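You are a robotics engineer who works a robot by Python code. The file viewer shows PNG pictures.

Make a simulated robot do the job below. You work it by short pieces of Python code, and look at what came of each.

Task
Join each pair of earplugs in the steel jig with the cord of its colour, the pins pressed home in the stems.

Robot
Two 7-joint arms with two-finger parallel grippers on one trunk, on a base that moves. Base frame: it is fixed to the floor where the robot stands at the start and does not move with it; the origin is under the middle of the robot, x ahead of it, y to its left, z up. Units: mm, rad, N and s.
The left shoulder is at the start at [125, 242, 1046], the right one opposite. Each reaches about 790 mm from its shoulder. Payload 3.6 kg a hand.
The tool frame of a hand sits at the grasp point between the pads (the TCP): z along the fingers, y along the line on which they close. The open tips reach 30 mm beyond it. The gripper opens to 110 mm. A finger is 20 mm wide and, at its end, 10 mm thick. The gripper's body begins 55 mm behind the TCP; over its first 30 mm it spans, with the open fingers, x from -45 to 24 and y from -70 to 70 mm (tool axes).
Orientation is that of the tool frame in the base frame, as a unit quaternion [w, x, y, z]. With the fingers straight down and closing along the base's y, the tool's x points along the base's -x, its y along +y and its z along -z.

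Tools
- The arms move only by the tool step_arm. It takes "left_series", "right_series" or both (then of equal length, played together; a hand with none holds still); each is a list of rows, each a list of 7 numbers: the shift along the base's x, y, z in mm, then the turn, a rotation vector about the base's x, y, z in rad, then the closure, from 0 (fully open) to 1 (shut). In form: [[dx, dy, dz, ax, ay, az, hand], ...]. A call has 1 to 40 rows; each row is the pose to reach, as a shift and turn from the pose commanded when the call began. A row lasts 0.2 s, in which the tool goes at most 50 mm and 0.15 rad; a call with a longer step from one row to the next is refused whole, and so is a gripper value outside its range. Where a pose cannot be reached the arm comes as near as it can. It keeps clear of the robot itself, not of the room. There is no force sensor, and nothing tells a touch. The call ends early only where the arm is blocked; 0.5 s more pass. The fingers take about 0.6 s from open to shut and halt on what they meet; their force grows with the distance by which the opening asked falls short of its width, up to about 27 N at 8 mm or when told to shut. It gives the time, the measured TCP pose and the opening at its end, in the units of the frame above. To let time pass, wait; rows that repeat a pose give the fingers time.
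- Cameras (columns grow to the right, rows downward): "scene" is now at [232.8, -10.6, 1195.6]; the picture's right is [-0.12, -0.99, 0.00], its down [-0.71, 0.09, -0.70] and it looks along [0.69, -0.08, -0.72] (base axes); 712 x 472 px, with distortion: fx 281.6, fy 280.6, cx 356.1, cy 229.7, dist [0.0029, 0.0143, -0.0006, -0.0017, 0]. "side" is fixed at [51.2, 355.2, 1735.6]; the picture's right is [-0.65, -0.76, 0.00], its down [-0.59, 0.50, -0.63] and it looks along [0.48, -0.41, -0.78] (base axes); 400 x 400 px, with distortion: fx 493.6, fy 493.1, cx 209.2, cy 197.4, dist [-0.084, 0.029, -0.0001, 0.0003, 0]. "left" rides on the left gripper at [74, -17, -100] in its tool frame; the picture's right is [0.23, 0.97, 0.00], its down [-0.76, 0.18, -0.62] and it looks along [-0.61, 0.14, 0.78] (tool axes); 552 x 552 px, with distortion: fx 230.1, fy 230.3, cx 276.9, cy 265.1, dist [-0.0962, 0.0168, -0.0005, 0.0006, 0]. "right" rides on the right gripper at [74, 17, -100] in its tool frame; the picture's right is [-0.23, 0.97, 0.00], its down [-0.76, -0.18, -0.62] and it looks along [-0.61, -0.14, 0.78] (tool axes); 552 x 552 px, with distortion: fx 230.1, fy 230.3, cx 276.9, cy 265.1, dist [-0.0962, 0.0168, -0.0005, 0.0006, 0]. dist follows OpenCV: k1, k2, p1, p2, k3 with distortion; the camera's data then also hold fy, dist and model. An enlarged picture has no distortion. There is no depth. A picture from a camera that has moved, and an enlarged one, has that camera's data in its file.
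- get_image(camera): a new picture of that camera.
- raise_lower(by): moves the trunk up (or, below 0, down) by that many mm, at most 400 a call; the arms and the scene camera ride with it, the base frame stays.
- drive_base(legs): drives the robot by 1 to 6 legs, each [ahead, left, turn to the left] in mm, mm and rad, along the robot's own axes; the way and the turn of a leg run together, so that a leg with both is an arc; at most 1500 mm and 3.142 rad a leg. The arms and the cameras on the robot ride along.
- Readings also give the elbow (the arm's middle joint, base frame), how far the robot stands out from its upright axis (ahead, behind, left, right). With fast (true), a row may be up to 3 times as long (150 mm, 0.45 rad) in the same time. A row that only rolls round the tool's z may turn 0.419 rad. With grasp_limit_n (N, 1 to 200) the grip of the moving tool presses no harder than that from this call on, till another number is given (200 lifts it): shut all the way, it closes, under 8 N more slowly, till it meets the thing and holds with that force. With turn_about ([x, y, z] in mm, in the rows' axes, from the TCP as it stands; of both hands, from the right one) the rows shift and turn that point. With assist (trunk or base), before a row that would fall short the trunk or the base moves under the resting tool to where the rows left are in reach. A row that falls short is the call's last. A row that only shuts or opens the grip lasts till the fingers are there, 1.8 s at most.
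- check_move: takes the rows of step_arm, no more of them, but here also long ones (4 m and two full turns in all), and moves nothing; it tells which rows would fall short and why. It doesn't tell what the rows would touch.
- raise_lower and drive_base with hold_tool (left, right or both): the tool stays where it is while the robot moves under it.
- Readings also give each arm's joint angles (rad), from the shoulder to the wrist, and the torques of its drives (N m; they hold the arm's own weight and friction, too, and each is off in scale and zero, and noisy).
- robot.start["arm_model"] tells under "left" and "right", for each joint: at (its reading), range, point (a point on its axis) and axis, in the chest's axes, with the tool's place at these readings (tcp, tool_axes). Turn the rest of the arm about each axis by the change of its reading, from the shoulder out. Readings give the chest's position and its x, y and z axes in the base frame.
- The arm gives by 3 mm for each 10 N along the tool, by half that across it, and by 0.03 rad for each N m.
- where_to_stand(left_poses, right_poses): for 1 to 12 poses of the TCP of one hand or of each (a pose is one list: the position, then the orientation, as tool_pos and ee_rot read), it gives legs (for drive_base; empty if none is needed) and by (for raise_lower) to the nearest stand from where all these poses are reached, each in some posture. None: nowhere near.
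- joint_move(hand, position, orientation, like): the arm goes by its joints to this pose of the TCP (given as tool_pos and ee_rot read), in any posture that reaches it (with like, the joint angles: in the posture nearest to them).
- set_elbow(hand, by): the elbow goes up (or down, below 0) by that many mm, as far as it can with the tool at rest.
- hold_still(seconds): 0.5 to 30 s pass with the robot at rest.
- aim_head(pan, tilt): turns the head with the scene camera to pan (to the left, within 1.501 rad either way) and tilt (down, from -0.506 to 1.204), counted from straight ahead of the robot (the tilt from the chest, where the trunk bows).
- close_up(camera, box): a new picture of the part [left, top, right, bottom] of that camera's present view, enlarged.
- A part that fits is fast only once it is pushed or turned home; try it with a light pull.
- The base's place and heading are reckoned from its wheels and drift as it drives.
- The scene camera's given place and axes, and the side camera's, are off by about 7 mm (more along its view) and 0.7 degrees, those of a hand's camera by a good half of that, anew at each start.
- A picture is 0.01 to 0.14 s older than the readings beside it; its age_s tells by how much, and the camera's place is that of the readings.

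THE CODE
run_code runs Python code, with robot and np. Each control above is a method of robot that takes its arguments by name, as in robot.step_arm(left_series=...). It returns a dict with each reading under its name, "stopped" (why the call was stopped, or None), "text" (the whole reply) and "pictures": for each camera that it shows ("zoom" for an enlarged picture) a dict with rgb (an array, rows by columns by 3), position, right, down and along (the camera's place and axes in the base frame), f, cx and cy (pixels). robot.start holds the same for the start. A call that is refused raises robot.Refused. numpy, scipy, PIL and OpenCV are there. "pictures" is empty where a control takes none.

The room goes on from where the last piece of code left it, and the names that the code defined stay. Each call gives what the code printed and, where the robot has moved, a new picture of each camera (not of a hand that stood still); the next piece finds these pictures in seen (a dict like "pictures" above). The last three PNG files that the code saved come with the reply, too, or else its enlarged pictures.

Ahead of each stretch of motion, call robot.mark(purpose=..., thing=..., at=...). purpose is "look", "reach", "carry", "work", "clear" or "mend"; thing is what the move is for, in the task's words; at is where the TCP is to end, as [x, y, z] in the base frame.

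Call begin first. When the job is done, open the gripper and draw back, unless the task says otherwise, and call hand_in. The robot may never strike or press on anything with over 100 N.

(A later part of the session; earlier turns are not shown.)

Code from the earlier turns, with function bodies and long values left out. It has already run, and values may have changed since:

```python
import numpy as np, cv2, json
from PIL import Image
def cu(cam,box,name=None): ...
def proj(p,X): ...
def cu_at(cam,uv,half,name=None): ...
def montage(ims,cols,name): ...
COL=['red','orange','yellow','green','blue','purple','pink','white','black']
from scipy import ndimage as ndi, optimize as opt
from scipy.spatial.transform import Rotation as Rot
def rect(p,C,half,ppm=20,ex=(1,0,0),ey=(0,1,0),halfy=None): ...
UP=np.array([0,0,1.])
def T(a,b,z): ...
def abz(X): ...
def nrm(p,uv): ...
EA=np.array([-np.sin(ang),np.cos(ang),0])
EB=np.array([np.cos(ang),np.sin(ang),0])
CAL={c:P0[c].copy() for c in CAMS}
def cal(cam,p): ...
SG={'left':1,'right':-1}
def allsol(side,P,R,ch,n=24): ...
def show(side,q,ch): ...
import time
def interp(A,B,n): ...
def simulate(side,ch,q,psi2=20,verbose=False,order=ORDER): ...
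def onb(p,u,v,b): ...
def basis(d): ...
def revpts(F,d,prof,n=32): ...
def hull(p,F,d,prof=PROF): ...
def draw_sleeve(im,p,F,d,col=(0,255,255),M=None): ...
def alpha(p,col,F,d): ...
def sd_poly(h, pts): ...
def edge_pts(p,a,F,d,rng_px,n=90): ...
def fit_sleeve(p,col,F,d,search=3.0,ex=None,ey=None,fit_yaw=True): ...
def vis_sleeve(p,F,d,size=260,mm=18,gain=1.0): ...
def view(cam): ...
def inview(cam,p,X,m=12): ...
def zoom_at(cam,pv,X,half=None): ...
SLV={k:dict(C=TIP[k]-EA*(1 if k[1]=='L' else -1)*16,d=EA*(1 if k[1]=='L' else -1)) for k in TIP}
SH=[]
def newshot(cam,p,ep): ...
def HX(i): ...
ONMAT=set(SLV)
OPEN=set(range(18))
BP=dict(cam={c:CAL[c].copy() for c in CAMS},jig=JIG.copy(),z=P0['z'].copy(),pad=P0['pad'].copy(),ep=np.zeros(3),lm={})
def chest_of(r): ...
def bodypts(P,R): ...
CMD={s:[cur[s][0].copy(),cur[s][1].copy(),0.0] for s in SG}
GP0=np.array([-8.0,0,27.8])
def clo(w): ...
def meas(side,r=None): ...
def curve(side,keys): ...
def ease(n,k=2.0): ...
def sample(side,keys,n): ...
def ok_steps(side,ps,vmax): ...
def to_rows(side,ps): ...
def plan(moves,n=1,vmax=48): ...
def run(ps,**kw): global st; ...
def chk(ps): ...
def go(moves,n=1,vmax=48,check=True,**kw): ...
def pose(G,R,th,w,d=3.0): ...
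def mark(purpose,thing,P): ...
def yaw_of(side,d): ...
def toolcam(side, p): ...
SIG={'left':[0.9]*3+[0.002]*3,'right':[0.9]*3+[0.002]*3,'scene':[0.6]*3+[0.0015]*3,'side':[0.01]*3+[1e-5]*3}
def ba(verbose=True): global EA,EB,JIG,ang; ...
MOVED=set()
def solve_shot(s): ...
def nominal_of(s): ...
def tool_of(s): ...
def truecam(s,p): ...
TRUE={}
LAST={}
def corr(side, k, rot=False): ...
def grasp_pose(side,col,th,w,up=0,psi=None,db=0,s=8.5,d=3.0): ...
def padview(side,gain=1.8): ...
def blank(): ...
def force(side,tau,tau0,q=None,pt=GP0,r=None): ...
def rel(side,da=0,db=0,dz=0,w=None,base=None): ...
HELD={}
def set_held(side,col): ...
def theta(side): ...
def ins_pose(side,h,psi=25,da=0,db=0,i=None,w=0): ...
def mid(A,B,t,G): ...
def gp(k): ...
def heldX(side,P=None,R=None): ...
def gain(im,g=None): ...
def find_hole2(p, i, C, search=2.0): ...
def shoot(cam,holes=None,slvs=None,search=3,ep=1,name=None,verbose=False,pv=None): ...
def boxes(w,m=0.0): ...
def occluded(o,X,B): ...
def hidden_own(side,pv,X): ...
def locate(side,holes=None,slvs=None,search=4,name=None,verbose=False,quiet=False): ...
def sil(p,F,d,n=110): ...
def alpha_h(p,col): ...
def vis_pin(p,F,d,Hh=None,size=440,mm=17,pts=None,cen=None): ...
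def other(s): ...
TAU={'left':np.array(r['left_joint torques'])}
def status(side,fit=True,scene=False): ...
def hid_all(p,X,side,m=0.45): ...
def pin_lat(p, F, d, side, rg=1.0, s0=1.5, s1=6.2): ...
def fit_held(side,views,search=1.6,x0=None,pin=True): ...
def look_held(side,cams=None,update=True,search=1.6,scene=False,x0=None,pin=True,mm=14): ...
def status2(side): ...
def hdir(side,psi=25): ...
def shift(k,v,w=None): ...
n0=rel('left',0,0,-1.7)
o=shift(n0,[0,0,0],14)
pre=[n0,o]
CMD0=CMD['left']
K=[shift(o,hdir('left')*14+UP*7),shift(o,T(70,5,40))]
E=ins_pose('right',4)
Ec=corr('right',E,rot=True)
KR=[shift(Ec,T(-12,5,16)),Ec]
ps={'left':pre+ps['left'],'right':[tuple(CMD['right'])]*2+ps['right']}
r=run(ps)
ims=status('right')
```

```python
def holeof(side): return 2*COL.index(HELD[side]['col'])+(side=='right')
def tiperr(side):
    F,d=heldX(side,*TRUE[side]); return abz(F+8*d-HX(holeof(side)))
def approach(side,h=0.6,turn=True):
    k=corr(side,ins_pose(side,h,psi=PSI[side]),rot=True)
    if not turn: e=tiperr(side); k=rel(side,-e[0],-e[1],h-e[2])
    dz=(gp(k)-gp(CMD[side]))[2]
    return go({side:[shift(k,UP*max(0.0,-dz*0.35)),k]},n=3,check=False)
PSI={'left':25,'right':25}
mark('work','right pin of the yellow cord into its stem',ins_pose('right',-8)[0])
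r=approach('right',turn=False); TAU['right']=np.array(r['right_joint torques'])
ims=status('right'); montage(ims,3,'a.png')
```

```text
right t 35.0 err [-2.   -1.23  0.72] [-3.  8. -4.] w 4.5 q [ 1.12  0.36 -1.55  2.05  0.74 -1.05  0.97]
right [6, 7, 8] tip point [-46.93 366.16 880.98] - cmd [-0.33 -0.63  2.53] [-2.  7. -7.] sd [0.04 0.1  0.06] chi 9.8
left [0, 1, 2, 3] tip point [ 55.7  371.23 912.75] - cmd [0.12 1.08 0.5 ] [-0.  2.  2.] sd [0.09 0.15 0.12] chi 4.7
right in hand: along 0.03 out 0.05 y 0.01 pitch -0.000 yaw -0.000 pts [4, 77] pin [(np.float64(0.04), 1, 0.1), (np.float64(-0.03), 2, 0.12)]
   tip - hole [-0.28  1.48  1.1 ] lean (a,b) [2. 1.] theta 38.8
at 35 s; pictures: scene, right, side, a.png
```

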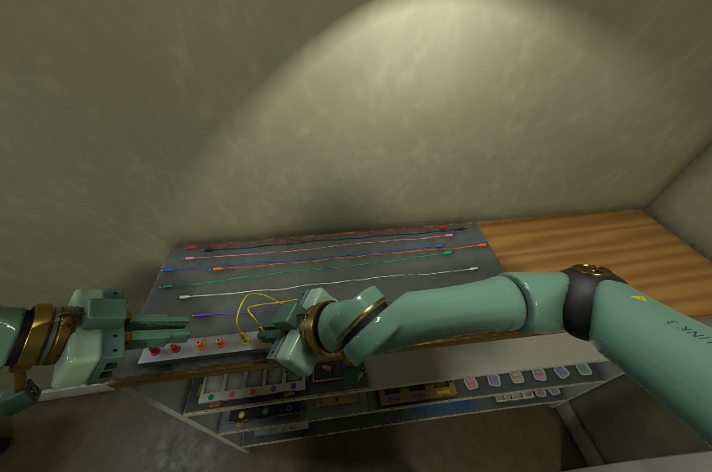

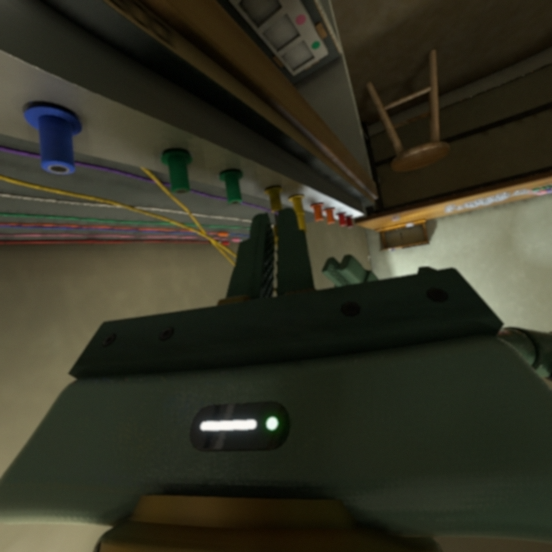

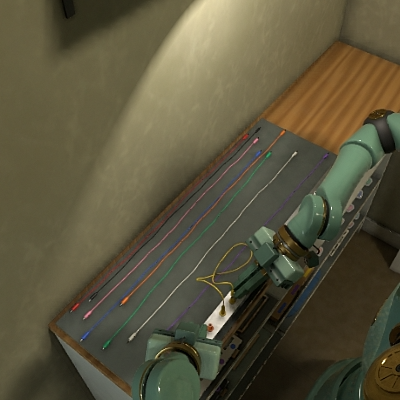

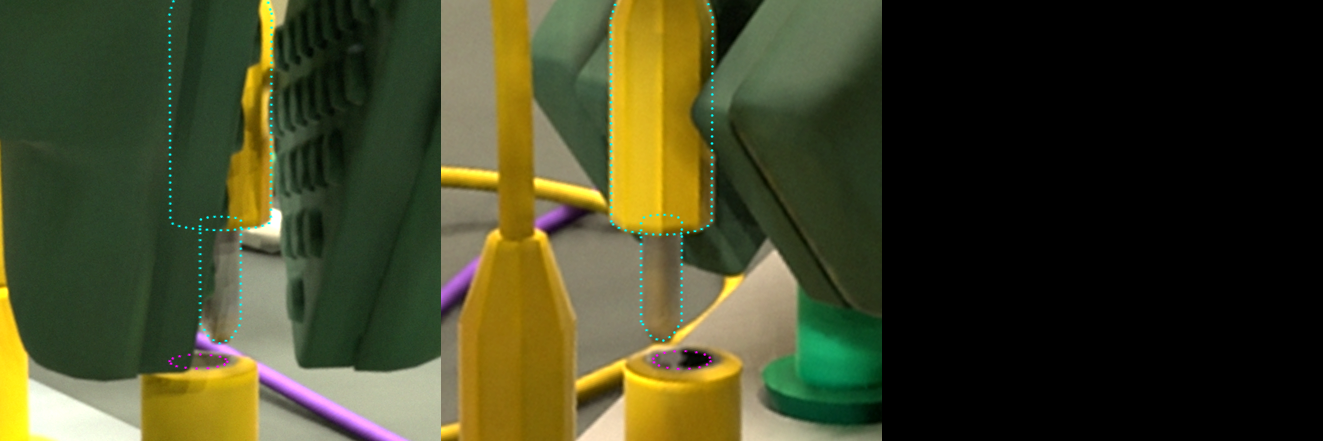

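```python
def enter(side,depth=1.5):
    e=tiperr(side); z=e[2]+depth+0.8
    r=run({side:[rel(side,-e[0],-e[1],0),rel(side,-e[0],-e[1],-z*0.35),rel(side,-e[0],-e[1],-z)]}); print('   force',force(side,r[side+'_joint torques'],TAU[side])[0])
enter('right'); ims=status('right'); montage(ims,3,'a.png')
```

```text
right t 36.1 err [-2.35 -1.3   1.62] [-3.  8. -4.] w 4.5 q [ 1.11  0.36 -1.55  2.04  0.72 -1.04  0.97]
   force [0.07 0.3  2.36]
right [6, 7, 8] tip point [-46.64 364.52 878.09] - cmd [-0.32 -0.78  3.03] [-4.  9. -5.] sd [0.04 0.1  0.06] chi 16.9
left [0, 1, 2, 3] tip point [ 55.58 371.16 912.81] - cmd [0.   1.01 0.56] [-0.  3.  2.] sd [0.09 0.15 0.12] chi 5.1
right in hand: along -0.06 out -0.09 y -0.04 pitch -0.003 yaw 0.000 pts [4, 77] pin [(np.float64(0.04), 1, 0.1), (np.float64(-0.03), 2, 0.18)]
   tip - hole [ 0.17 -0.03 -1.73] lean (a,b) [8. 4.] theta 39.0
at 36 s; pictures: scene, right, side, a.png
```

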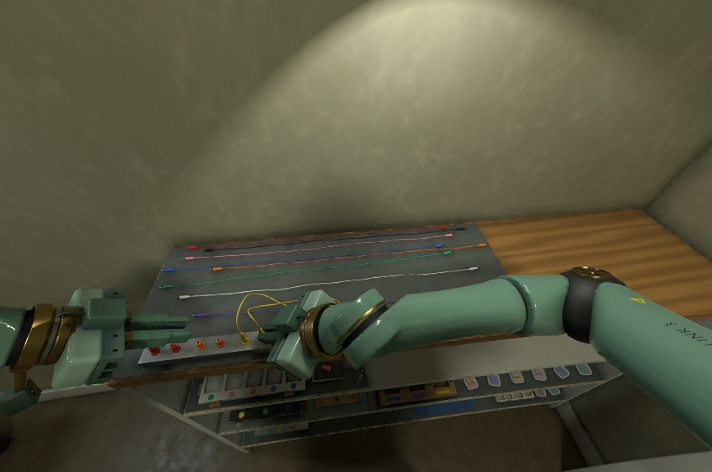

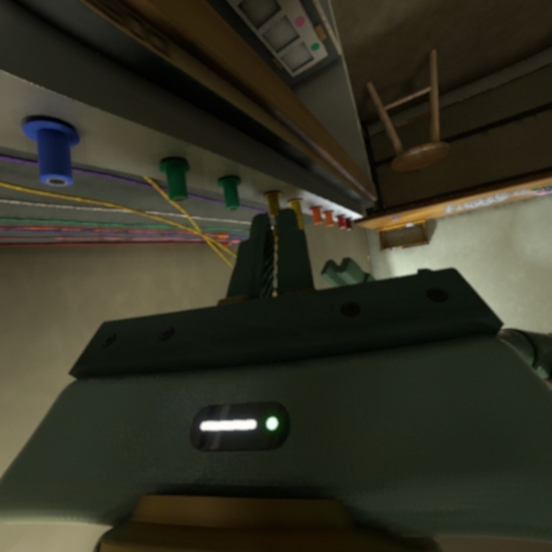

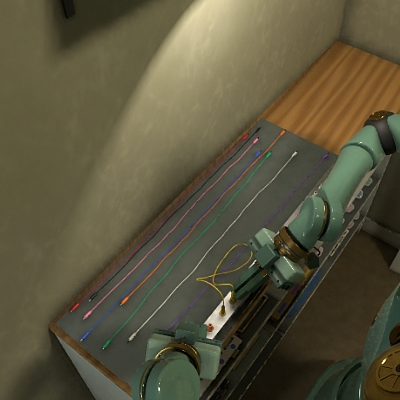

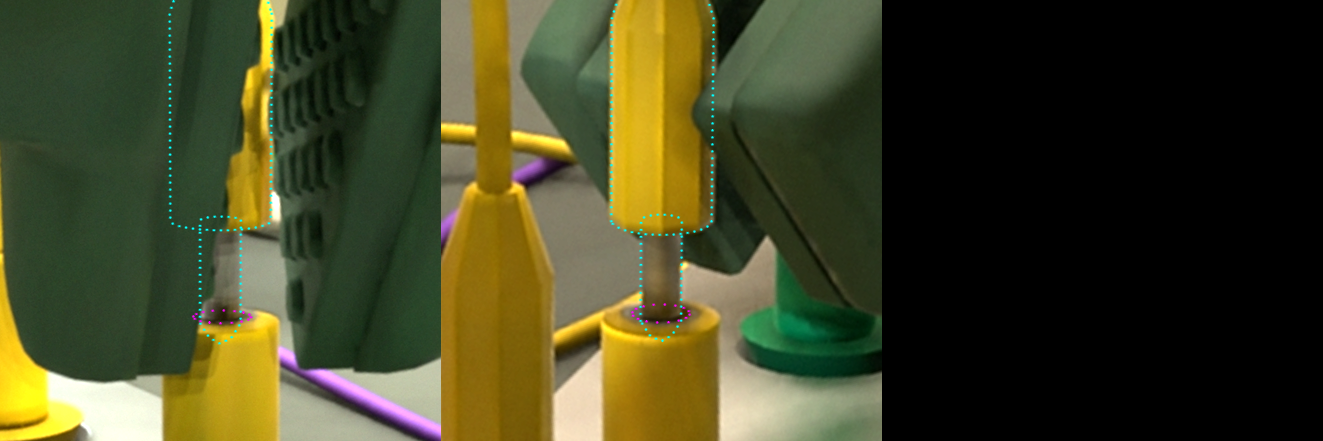

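```python
FREEOFF={}
def press(side,over=3.8):
    e=tiperr(side); z=8.9+e[2]+over
    r=run({side:[rel(side,0,0,-z*t) for t in(0.15,0.35,0.55,0.75,0.9,1)]}); print('   force',force(side,r[side+'_joint torques'],TAU[side])[0])
FREEOFF['right']=2.3
press('right'); ims=status2('right'); montage(ims,2,'a.png')
```

```text
right t 37.6 err [-1.57 -2.97  3.69] [-9. 16. -4.] w 4.7 q [ 1.08  0.37 -1.55  2.03  0.68 -1.02  0.96]
   force [1.59 2.99 6.89]
right [6, 8] tip point [-46.86 363.47 869.27] - cmd [-0.53 -1.83  5.18] [-11.  16.  -7.] sd [0.04 0.11 0.09] chi 14.0
   tip - hole [  0.06  -0.97 -10.54]
at 38 s; pictures: scene, right, side, a.png
```

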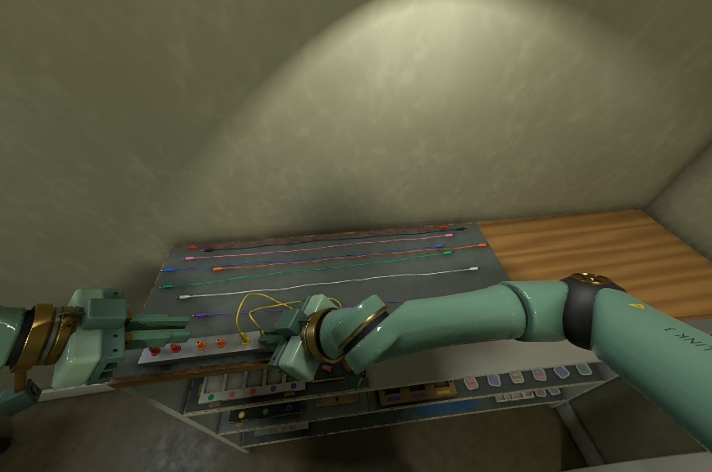

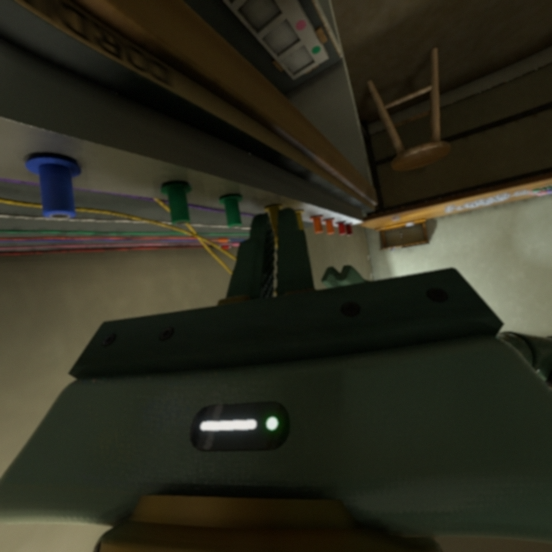

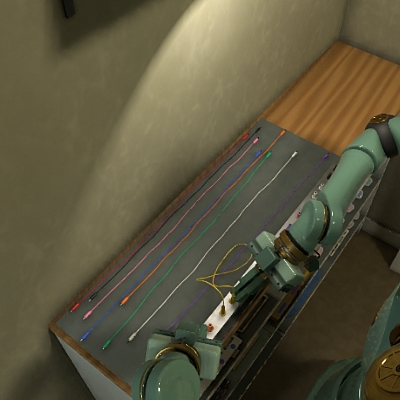

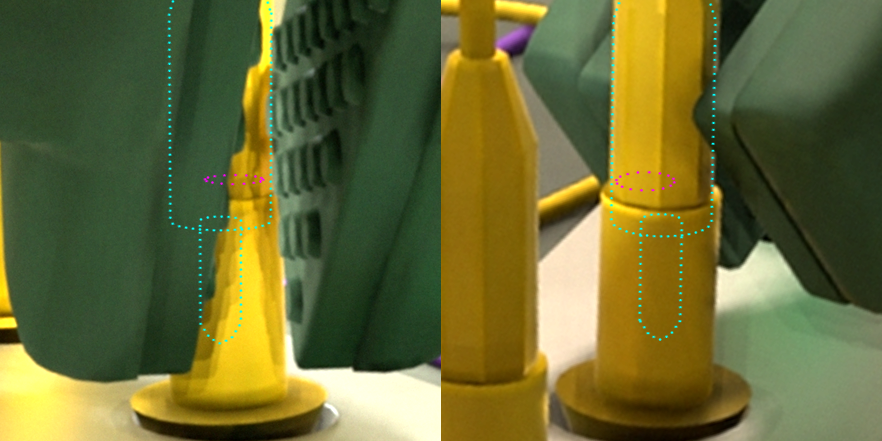

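```python
def joint_view(cam,i,mm=9,size=520,s=None,dz=-2,half=20):
    s=s or LAST[cam]; C=HX(i)+UP*dz; p=truecam(s,cu_at(cam,proj(truecam(s,s['pv']),C),half))
    im=vis_pin(p,None,None,HX(i),size=size,mm=mm,cen=C); return im
montage([joint_view('left',4,16),joint_view('left',5,16),joint_view('right',5,16),joint_view('left',4,6,dz=0),joint_view('left',5,6,dz=0),joint_view('right',5,6,dz=0)],3,'a.png')
```

```text
at 38 s; pictures: a.png
```

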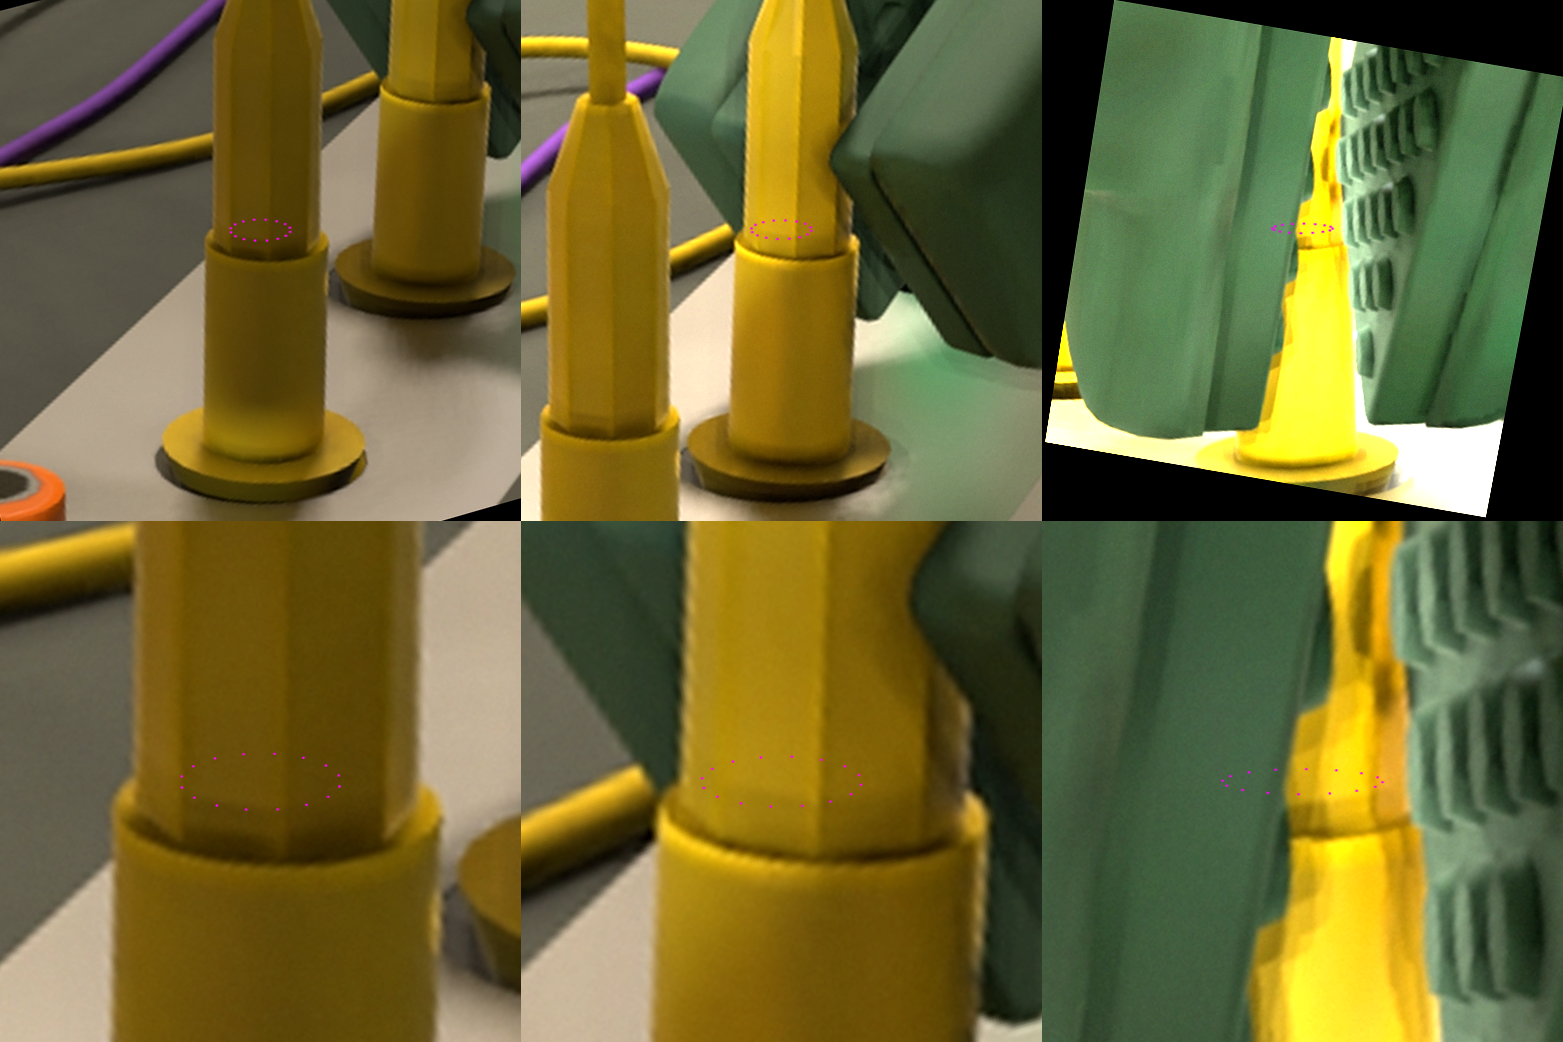

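```python
mark('work','light pull on the right pin of the yellow cord',CMD['right'][0]+UP*4.5)
r=run({'right':[rel('right',0,0.2*z/4.5,z) for z in(2,3.5,4.5)]}); print(force('right',r['right_joint torques'],TAU['right'])[0])
ims=status2('right'); montage(ims+[joint_view('left',5,14,440)],3,'a.png')
```

```text
right t 38.5 err [-1.54 -2.85 -0.31] [ 1.  7. -1.] w 5.0 q [ 1.09  0.36 -1.56  2.03  0.7  -1.03  0.96]
[ 2.4   0.74 -3.93]
right [6, 8] tip point [-46.86 363.79 869.5 ] - cmd [-0.54 -1.72  0.91] [ 0.  8. -6.] sd [0.04 0.11 0.07] chi 10.1
   tip - hole [ -0.07  -0.83 -10.33]
at 39 s; pictures: scene, side, a.png
```

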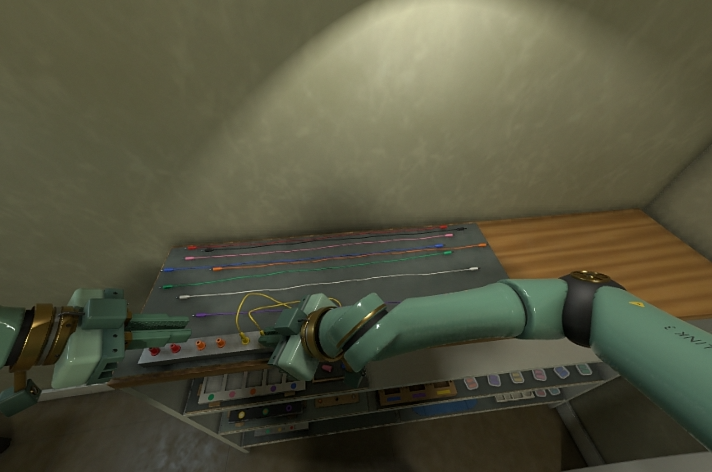

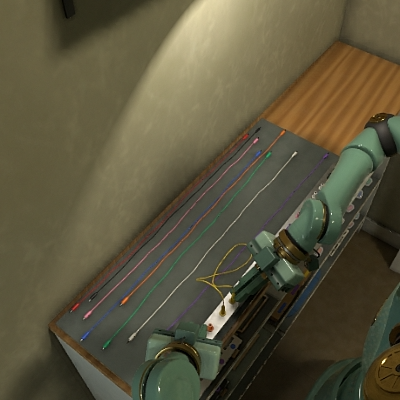

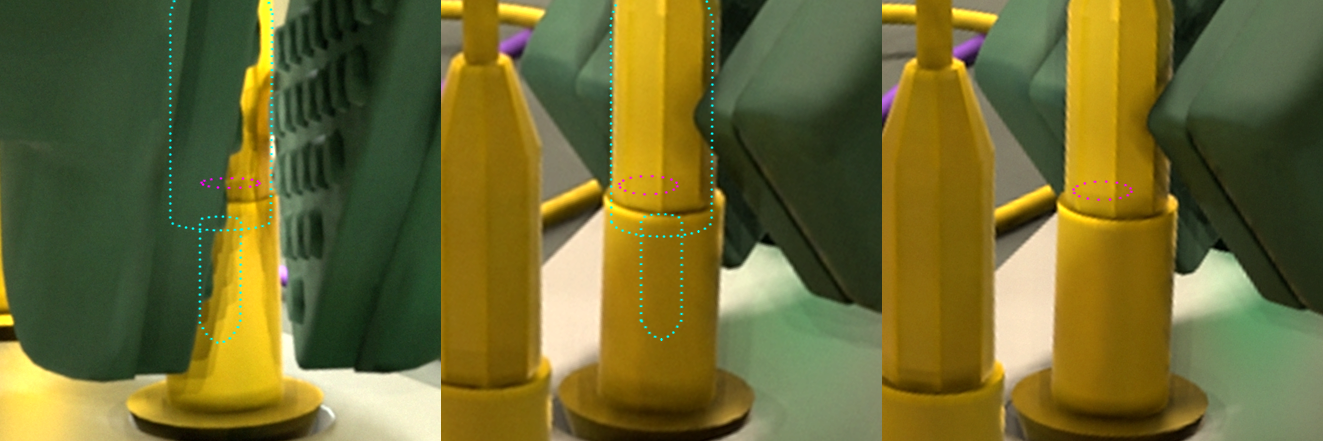

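```python
OPEN.discard(5); HELD.clear()
def scene_fix(keys=None,search=5,name=None,quiet=False):
    pv=view('scene'); s=shoot('scene',holes=sorted(OPEN)[::max(1,len(OPEN)//7)],slvs=[k for k in sorted(ONMAT) if k not in (keys or [])][::2],search=3,pv=pv)
    solve_shot(s); LAST['scene']=s; print('scene',s['used'],s['dx'][:3],'chi',round(s['chi'],1)); ims=[]; out={}
    for k in (keys or []):
        v=SLV[k]; p=truecam(s,cu_at('scene',proj(truecam(s,pv),v['C']),30)); f=fit_sleeve(p,k[0],v['C']+8*v['d'],v['d'],search=search)
        if f is None: print(k,'no fit'); continue
        print(k,'moved',abz(f['C']-v['C'])[:2],'yaw',np.degrees(f['shift'][2]).round(1),'inl',f['inl']); out[k]=f; ims.append(vis_sleeve(p,f['F'],f['d'],300,mm=25,gain=1.4))
    if name and ims: montage(ims,4,name)
    return out
def take(k,f):
    SLV[k]['C']=f['C'].copy(); SLV[k]['d']=f['d'].copy(); MOVED.add(k)
o=scene_fix([('purple','L'),('purple','R'),('white','L'),('white','R')],name='a.png')
Image.fromarray(gain(cu('side',[170,200,300,330])['rgb'])).save('b.png')
```

```text
scene [2, 'bluL', 'greL', 'oraL', 'pinL', 'redL'] [-0.   -0.02  0.06] chi 1.9
('purple', 'L') moved [-0.02  0.14] yaw -0.4 inl 81
('purple', 'R') moved [2.24 1.44] yaw 6.1 inl 33
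('white', 'L') moved [0.11 0.09] yaw -0.5 inl 82
('white', 'R') moved [-0.2   0.35] yaw -0.5 inl 81
at 39 s; pictures: a.png, b.png
```

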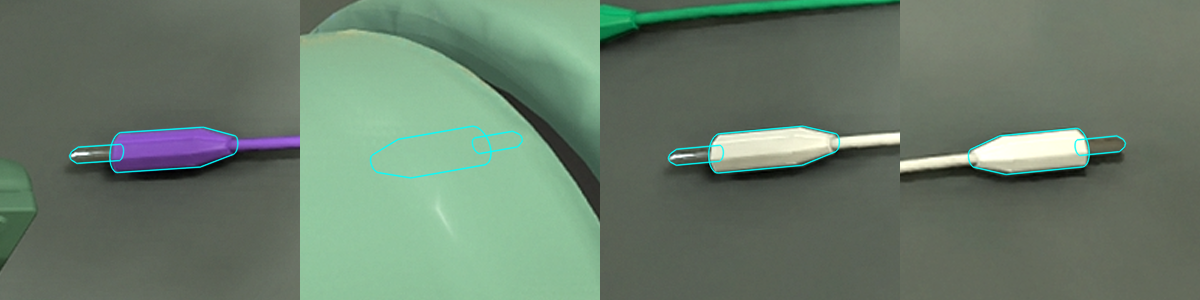

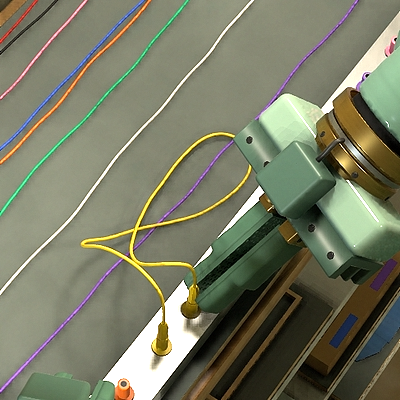

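```python
DG=3.7; SGRIP=9.0
def gpose(side,col,th,w,up=0,psi=None,db=0): return grasp_pose(side,col,th,w,up=up,psi=psi,db=db,s=SGRIP,d=DG)
OFF={'left':np.array([0.0,0.2,0.3]),'right':np.array([0.2,-0.7,2.0])}   # usual real minus commanded, in a b z
ROFF={'left':np.array([0,0,0.]),'right':np.array([-4,9,-3.])/1000}
def cmd_for(side,k):
    R=Rot.from_rotvec(-T(*ROFF[side])).as_matrix()@k[1]; return (gp(k)-T(*OFF[side])-R@GP0,R,k[2])
def with_pre(pre,moves,**kw):
    # rows in pre come first (a hand with fewer waits), then the smooth paths
    keep={s:CMD[s] for s in SG}; n=max(len(v) for v in pre.values())
    for s,v in pre.items(): CMD[s]=list(v[-1])
    ps=plan(moves,**kw)
    for s in SG: CMD[s]=keep[s]
    return {s:(pre.get(s,[])+[(pre[s][-1] if s in pre else tuple(CMD[s]))]*(n-len(pre.get(s,[]))))+ps[s] for s in ps}
def tail(ps,ends,n=3):
    # a slow straight end to each path
    for s,E in ends.items():
        A=ps[s][-1]; ps[s]+=[(A[0]+(E[0]-A[0])*t,E[1],E[2]) for t in {2:(0.65,1),3:(0.5,0.85,1),4:(0.4,0.7,0.9,1)}[n]]
    return ps
def show_path(ps,step=2):
    for j in list(range(0,len(next(iter(ps.values()))),step)):
        print(j,*[(abz(gp(ps[s][j])).round(),'maxb',np.array([abz(x) for x in hullpts(s,ps[s][j])]).max(0)[1].round()) for s in ps])
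def hullpts(side,k):
    w=(1-k[2])*55; sy=-17*SG[side]
    L=[[x,y,z] for x in(-24,24) for y in(-56,56) for z in(-55,-115)]+[[x,y,30] for x in(-10,10) for y in(-w-10.5,w+10.5)]+[[x,y,1] for x in(-10,10) for y in(-w-15,w+15)]+[[95,sy+y,z] for y in(-20,20) for z in(-85,-125)]+[[-45,y,z] for y in(-18,18) for z in(-58,-110)]
    return k[0]+np.array(L)@k[1].T
EL=cmd_for('left',gpose('left','purple',45,16,up=9)); ER=cmd_for('right',gpose('right','purple',45,16,up=9))
n0=rel('right',0,0,-1.4); o=shift(n0,[0,0,0],14); g=gp(o)
KR=[shift(o,hdir('right')*14+UP*7),mid(o,ER,0.05,g+T(-60,-5,60)),mid(o,ER,0.35,T(-250,385,990)),mid(o,ER,0.9,T(-480,405,930)),shift(ER,UP*25)]
KL=[mid(CMD['left'],EL,0.5,T(80,410,925)),shift(EL,UP*25)]
ps=tail(with_pre({'right':[n0,o]},{'left':KL,'right':KR},n=14),{'left':EL,'right':ER})
print(len(ps['left']),chk(ps)); show_path(ps)
```

```text
21 every row is in reach
0 (array([ 56., 370., 912.]), 'maxb', np.float64(402.0)) (array([-46., 366., 867.]), 'maxb', np.float64(394.0))
2 (array([ 58., 373., 914.]), 'maxb', np.float64(406.0)) (array([-60., 359., 875.]), 'maxb', np.float64(387.0))
4 (array([ 66., 384., 921.]), 'maxb', np.float64(423.0)) (array([-114.,  361.,  932.]), 'maxb', np.float64(392.0))
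6 (array([ 74., 396., 924.]), 'maxb', np.float64(440.0)) (array([-190.,  374.,  975.]), 'maxb', np.float64(413.0))
8 (array([ 79., 406., 925.]), 'maxb', np.float64(455.0)) (array([-266.,  387.,  990.]), 'maxb', np.float64(432.0))
10 (array([ 80., 414., 924.]), 'maxb', np.float64(466.0)) (array([-338.,  393.,  982.]), 'maxb', np.float64(445.0))
12 (array([ 81., 421., 913.]), 'maxb', np.float64(475.0)) (array([-407.,  398.,  964.]), 'maxb', np.float64(454.0))
14 (array([ 81., 427., 894.]), 'maxb', np.float64(482.0)) (array([-467.,  403.,  938.]), 'maxb', np.float64(462.0))
16 (array([ 81., 432., 872.]), 'maxb', np.float64(486.0)) (array([-509.,  410.,  883.]), 'maxb', np.float64(470.0))
18 (array([ 81., 433., 855.]), 'maxb', np.float64(487.0)) (array([-517.,  411.,  853.]), 'maxb', np.float64(471.0))
20 (array([ 81., 433., 842.]), 'maxb', np.float64(487.0)) (array([-517.,  411.,  840.]), 'maxb', np.float64(471.0))
at 39 s; pictures: scene, side
```

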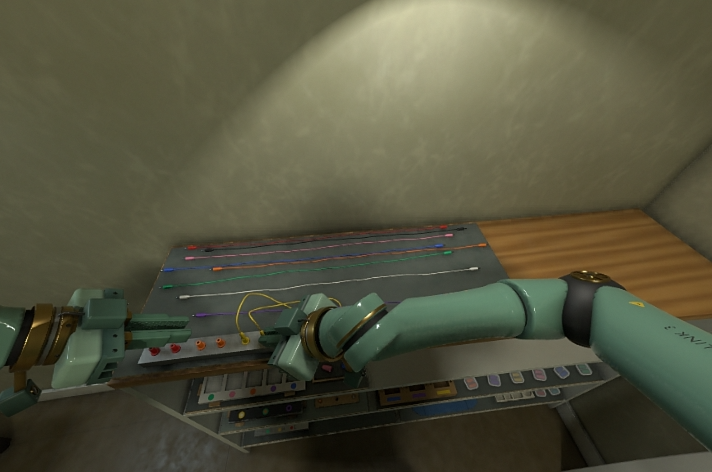

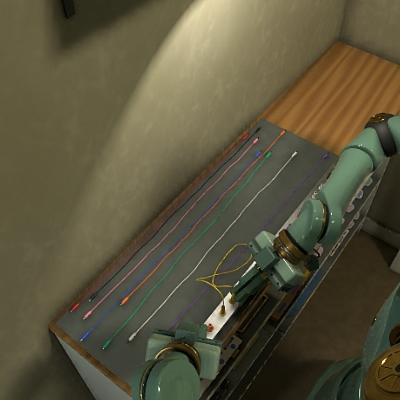

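```python
KR[0]=shift(o,hdir('right')*11+UP*14)
ps=tail(with_pre({'right':[n0,o]},{'left':KL,'right':KR},n=14),{'left':EL,'right':ER})
mark('clear','right end of the yellow cord',KR[0][0]); 
mark('reach','ends of the purple cord',ER[0])
r=run(ps)
for s_ in SG: TAU[s_]=np.array(r[s_+'_joint torques'])
def see_sleeve(side,col,search=4,psi=None,th=45,upd=True):
    k=(col,side[0].upper()); v=SLV[k]
    locate(side,None,[q for q in sorted(ONMAT) if q[1]==k[1] and q!=k])
    s=LAST[side]; p=truecam(s,cu_at(side,proj(truecam(s,s['pv']),v['C']),38)); f=fit_sleeve(p,col,v['C']+8*v['d'],v['d'],search=search)
    print('  ',k,'moved',abz(f['C']-v['C'])[:2],'yaw',np.degrees(f['shift'][2]).round(1),'inl',f['inl'])
    if upd: take(k,f)
    P,R=TRUE[side]; print('   to go',abz(gp(gpose(side,col,th,10,psi=psi))-P-R@GP0))
    im=gain(p['rgb']); draw_sleeve(im,p,f['F'],f['d']); return im
montage([see_sleeve(s_,'purple') for s_ in SG],2,'a.png')
```

```text
left t 43.3 err [-1.31 -0.87 -0.42] [-6. -1.  0.] w 15.0 q [ 1.59  0.43 -1.95  1.68  2.11 -2.46  0.67]
right t 43.3 err [-1.44 -1.18  0.21] [-3. 10.  1.] w 16.2 q [ 1.72  0.68 -2.14  1.83  1.95 -2.22  0.51]
left [0, 1, 2, 'greL', 'oraL', 'pinL', 'redL', 'whiL'] tip point [ 79.78 432.27 841.28] - cmd [-0.89 -0.3  -0.73] [-8. -1.  2.] sd [0.05 0.06 0.11] chi 21.4
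   ('purple', 'L') moved [-0.14  0.02] yaw -0.2 inl 79
   to go [ 0.75  0.52 -7.97]
right ['oraR'] tip point [-517.54  410.54  840.38] - cmd [-0.67 -0.56  0.08] [-5. 11. -0.] sd [0.25 0.43 0.44] chi 1.1
   ('purple', 'R') moved [0.35 0.54] yaw -0.6 inl 78
   to go [ 1.22  0.41 -7.08]
at 43 s; pictures: scene, right, left, side, a.png
```

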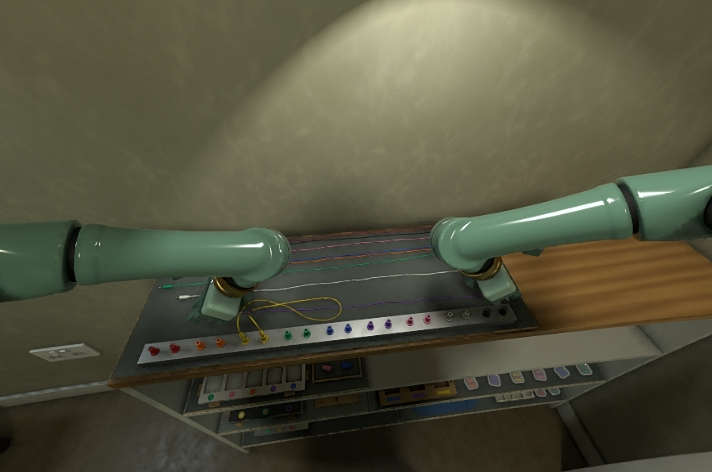

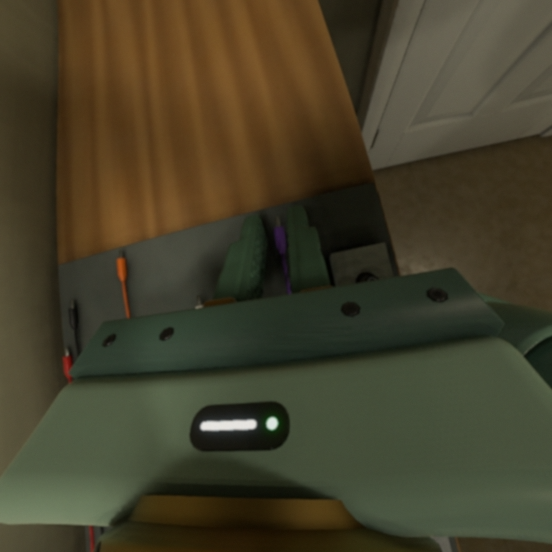

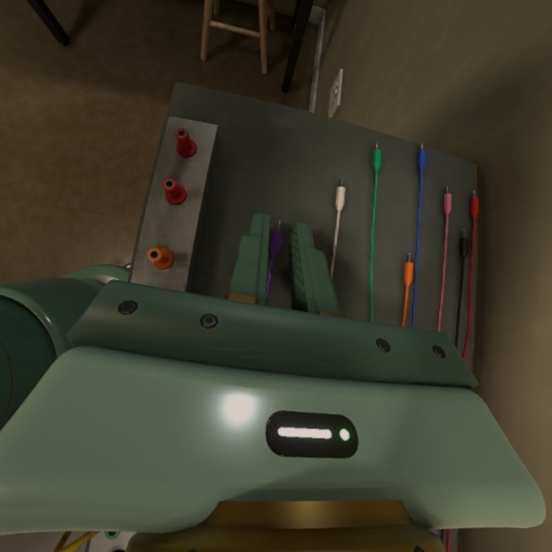

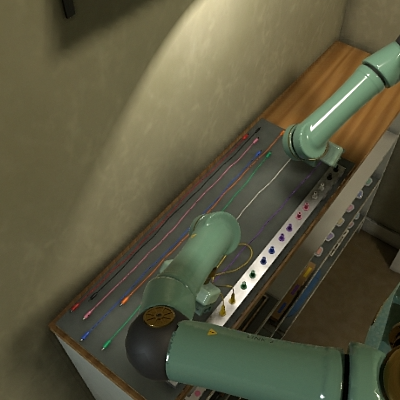

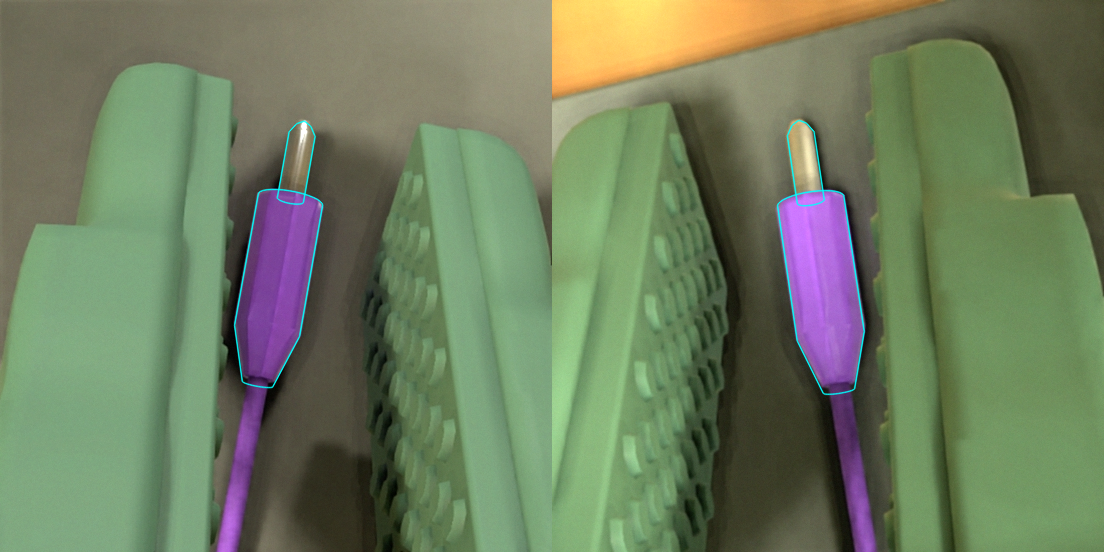

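```python
def corX(k): return np.r_[BP['lm'][('cor',k)],BP['z'][1]]
fl,nr=abz(corX('matFL')),abz(corX('matNR')); BP['lm'][('cor','matNL')]=T(fl[0],nr[1],0)[:2]
CORS={'matFL':(1,1),'matFR':(-1,1),'matNR':(-1,-1),'matNL':(1,-1)}
def find_corner(p,k,search=3):
    X=corX(k); sa,sb=CORS[k]; ppm=15; half=search+9; im=rect(p,X,half,ppm,sa*EA,sb*EB).astype(np.float32); n=im.shape[0]//2
    f=(im[...,0]-im[...,2])/(im.mean(2)+10); s=int(search*ppm); o=[];q=[]
    for F_ in (f,f.T):
        band=F_[n-int((search+8)*ppm):n-int((search+1)*ppm)]
        pr=band.mean(0); g=ndi.gaussian_filter1d(pr,2.5,order=1)[n-s:n+s+1]; j=g.argmax()
        if j in(0,2*s): return None
        o.append((j-s+0.5*(g[j-1]-g[j+1])/(g[j-1]-2*g[j]+g[j+1]))/ppm); c=n-s+j; q.append(pr[c+6:c+14].mean()-pr[c-14:c-6].mean())
    Y=X+sa*EA*o[0]+sb*EB*o[1]; vis=gain(im); cv2.circle(vis,(int(n+o[0]*ppm),int(n+o[1]*ppm)),4,(0,255,255),1)
    return dict(X=Y,uv=proj(p,Y),q=min(q),vis=vis,o=o)
_shoot=shoot
def shoot(cam,holes=None,slvs=None,search=3,ep=1,name=None,verbose=False,pv=None,cors=True):
    s=_shoot(cam,holes,slvs,search,ep,name,verbose,pv); had=bool(s['obs']); pv=s['pv']; pc=cal(cam,pv)
    for k in (CORS if cors else []):
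        X=corX(k); dist=np.linalg.norm(X-pc['position'])
        if not inview(cam,pc,X,15) or pc['position'][2]-X[2]<0.4*dist: continue
        if cam in SG and (dist>330 or any(hidden_own(cam,pv,X+T(a,b,0)) for a,b in((0,0),(-12*CORS[k][0],0),(0,-12*CORS[k][1])))): continue
        p=cal(cam,zoom_at(cam,pv,X)); h=find_corner(p,k,max(search,4))
        if verbose: print(cam,k,h and (np.round(h['o'],2),round(float(h['q']),2)))
        if h and h['q']>0.2: s['obs'].append((('cor',k),nrm(p,h['uv']),(0.08+0.0003*dist)/dist)); s['used'].append(k); s.setdefault('vis',[]).append(h['vis'])
    if s['obs'] and not had: SH.append(s)
    return s
def solve_shot(s):
    X=np.array([HX(o[0][1]) if o[0][0]=='hole' else np.r_[BP['lm'][o[0]],BP['z'][0 if o[0][0]=='slv' else 1]] for o in s['obs']]).reshape(-1,3)
    xy=np.array([o[1] for o in s['obs']]).reshape(-1,2); sg=np.array([o[2] for o in s['obs']]); pv=np.array([0,0,125. if s['cam'] in SG else 0]); Rc=Rot.from_rotvec(CAL[s['cam']][3:]).as_matrix()
    def res(D):
        c=(X-s['pos'])@s['R']; c=(c-pv-D[:3])@Rot.from_rotvec(D[3:]).as_matrix()+pv; c=(c-CAL[s['cam']][:3])@Rc
        e=((c[:,:2]/c[:,2:]-xy)/sg[:,None]).ravel()
        return np.r_[e/np.sqrt(np.sqrt(1+e*e/4)),D/np.array(SIG[s['cam']])]
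    f=opt.least_squares(res,np.zeros(6),x_scale=[1,1,1,.001,.001,.001]); s['dx']=f.x; s['cov']=np.linalg.inv(f.jac.T@f.jac); s['chi']=2*f.cost
    return s
SIG['scene']=[0.5]*3+[0.001]*3
a=shoot('left',[0,1,2],[(c,'L') for c in('green','orange','pink','white','blue')],verbose=True); b=shoot('right',[17],[('orange','R')],verbose=True); c=shoot('scene',[0,2,7,11,15,17],[('white','L'),('green','L')],verbose=True)
montage([cv2.resize(v,(200,200)) for s in(a,b,c) for v in s.get('vis',[])],8,'a.png')
t0=time.time(); ba(verbose=3); print(time.time()-t0,len(SH))
for k in CORS: print(k,abz(corX(k)))
```

```text
left 0 [0.54 0.41] 1.06 0.051 0.08 True
left 1 [0.37 0.44] 1.16 0.052 0.08 True
left 2 [0.06 0.51] 1.09 0.054 0.04 True
left ('green', 'L') [-0.52 -0.62 -0.01] 79 True
left ('orange', 'L') [-0.62 -0.08 -0.01] 77 True
left ('pink', 'L') [-0.28 -0.62 -0.  ] 78 True
left ('white', 'L') [-0.44 -0.42 -0.  ] 82 True
left ('blue', 'L') [-0.41 -0.77 -0.01] 69 False
left matFL (array([-0.78,  0.28]), 0.29)
left matNL (array([ 0.02, -1.3 ]), 0.4)
right ('orange', 'R') [-0.59  0.36 -0.01] 79 True
right matFR (array([-0.81, -0.59]), 0.32)
right matNR (array([-0.32, -1.34]), 0.45)
scene 0 [-0.09  0.04] 0.85 0.061 0.06 True
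scene 2 [-0.11  0.08] 0.95 0.044 0.01 True
scene 7 [-0.11  0.2 ] 0.86 0.057 0.08 True
scene 11 [0.08 0.26] 0.54 0.06 0.04 True
scene 15 [0.21 0.34] 1.36 0.034 -0.1 True
scene 17 [0.36 0.26] 1.32 0.026 -0.07 True
scene ('white', 'L') [ 0.07 -0.14 -0.01] 82 True
scene ('green', 'L') [ 0.   -0.11 -0.01] 82 True
scene matFL (array([-2.46,  1.73]), 0.0)
scene matFR (array([ 2.81, -3.39]), 0.0)
scene matNR (array([ 0.34, -0.06]), 0.33)
scene matNL (array([ 0.14, -0.02]), 0.36)
chi2 413.5 dof 745
scene [-7.98 -3.47  3.27] [ 8.87  6.37 -0.75] sd [0.3  0.35 0.29] [0.65 0.56 0.55]
left [-1.65 -0.63 -1.15] [-0.12  3.16 -5.65] sd [0.1  0.11 0.15] [0.52 0.53 0.53]
right [1.47 3.56 2.06] [ 1.11 -9.52 -4.93] sd [0.12 0.12 0.14] [0.54 0.52 0.53]
side [-4.31  0.2   7.55] [-6.03  1.06  0.42] sd [0.71 0.51 0.35] [0.41 0.66 0.68]
jig [130.37 365.2  862.96] 12.334 [32.01 72.01] sd [0.14 0.11 0.12 0.   0.01 0.01]
z [833.06 829.57 847.52 818.74] [0.14 0.18 0.27 0.88] pad [ 9.75  0.73 29.89] ep [-0.51 -3.18  4.6 ]
   left 1 9 [-0.07 -0.3  -0.08] [0.47 0.06 1.45]
   right 1 3 [-0.33 -1.09  0.43] [-0.51 -0.39 -0.28]
   scene 1 10 [-0.04  0.17  0.06] [ 0.09 -0.08  0.19]
18.907288551330566 52
matFL [195.47 617.91 829.57]
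matFR [-543.22  617.9   829.57]
matNR [-543.2   339.12  829.57]
matNL [195.67 339.2  829.57]
at 43 s; pictures: a.png
```

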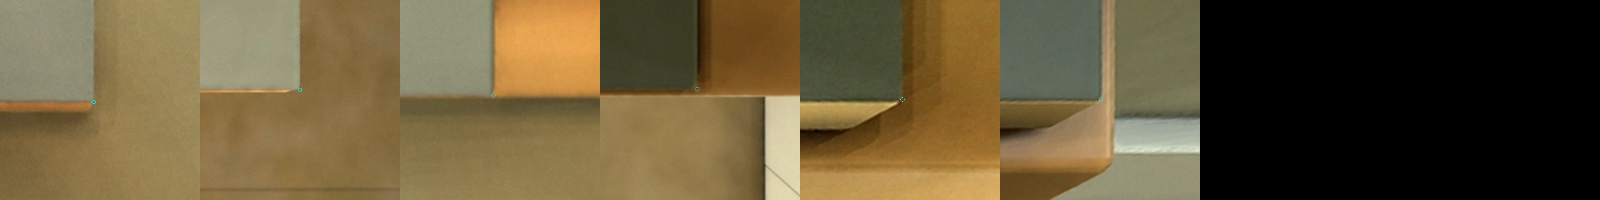

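```python
for k in SLV: SLV[k]['C'][2]=BP['z'][0]
ims=[see_sleeve(s_,'purple') for s_ in SG]
def seat(side,col,th,w,extra=0.6,psi=None,db=0):
    k=corr(side,gpose(side,col,th,w,up=-extra,psi=psi,db=db),rot=True); dz=(gp(k)-gp(CMD[side]))[2]
    return [shift(k,-UP*dz*t) for t in(0.65,0.3,0.08,0)]
r=run({s_:seat(s_,'purple',45,16) for s_ in SG})
for s_ in SG: print(s_,'force',force(s_,r[s_+'_joint torques'],TAU[s_])[0])
ims=[see_sleeve(s_,'purple') for s_ in SG]; montage(ims,2,'a.png')
```

```text
left [0, 1, 2, 'greL', 'oraL', 'pinL', 'redL', 'whiL', 'matFL', 'matNL'] tip point [ 79.77 432.38 840.92] - cmd [-1.15 -0.15 -1.09] [-7. -1.  1.] sd [0.04 0.05 0.1 ] chi 17.4
   ('purple', 'L') moved [-0.17  0.24] yaw -0.0 inl 81
   to go [ 0.84  0.61 -8.59]
right ['oraR', 'matFR', 'matNR'] tip point [-517.12  410.01  840.91] - cmd [-0.48 -1.38  0.6 ] [-6. 10. -0.] sd [0.11 0.14 0.17] chi 5.2
   ('purple', 'R') moved [-0.19 -0.66] yaw 0.2 inl 81
   to go [ 0.83  0.56 -8.57]
left t 44.3 err [-0.72 -1.48 -1.02] [-3. -0. -4.] w 14.8 q [ 1.56  0.43 -1.94  1.66  2.08 -2.45  0.64]
right t 44.3 err [-1.72 -2.74  3.  ] [-7.  9.  2.] w 16.2 q [ 1.69  0.66 -2.14  1.81  1.94 -2.21  0.51]
left force [ 0.44 -1.56  6.21]
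right force [-0.51 -1.54  4.73]
left [0, 1, 2, 'greL', 'oraL', 'redL', 'whiL', 'matFL', 'matNL'] tip point [ 80.9  432.86 833.07] - cmd [-0.86 -0.28  0.26] [-6. -0. -3.] sd [0.04 0.05 0.09] chi 16.1
   ('purple', 'L') moved [0.02 0.01] yaw -0.0 inl 81
   to go [-0.27  0.14 -0.74]
right ['oraR', 'matFR', 'matNR'] tip point [-515.99  410.18  832.93] - cmd [-0.17 -1.77  1.79] [-7.  8.  2.] sd [0.11 0.14 0.16] chi 14.3
   ('purple', 'R') moved [ 0.01 -0.02] yaw 0.1 inl 81
   to go [-0.3   0.37 -0.6 ]
at 44 s; pictures: scene, right, left, side, a.png
```

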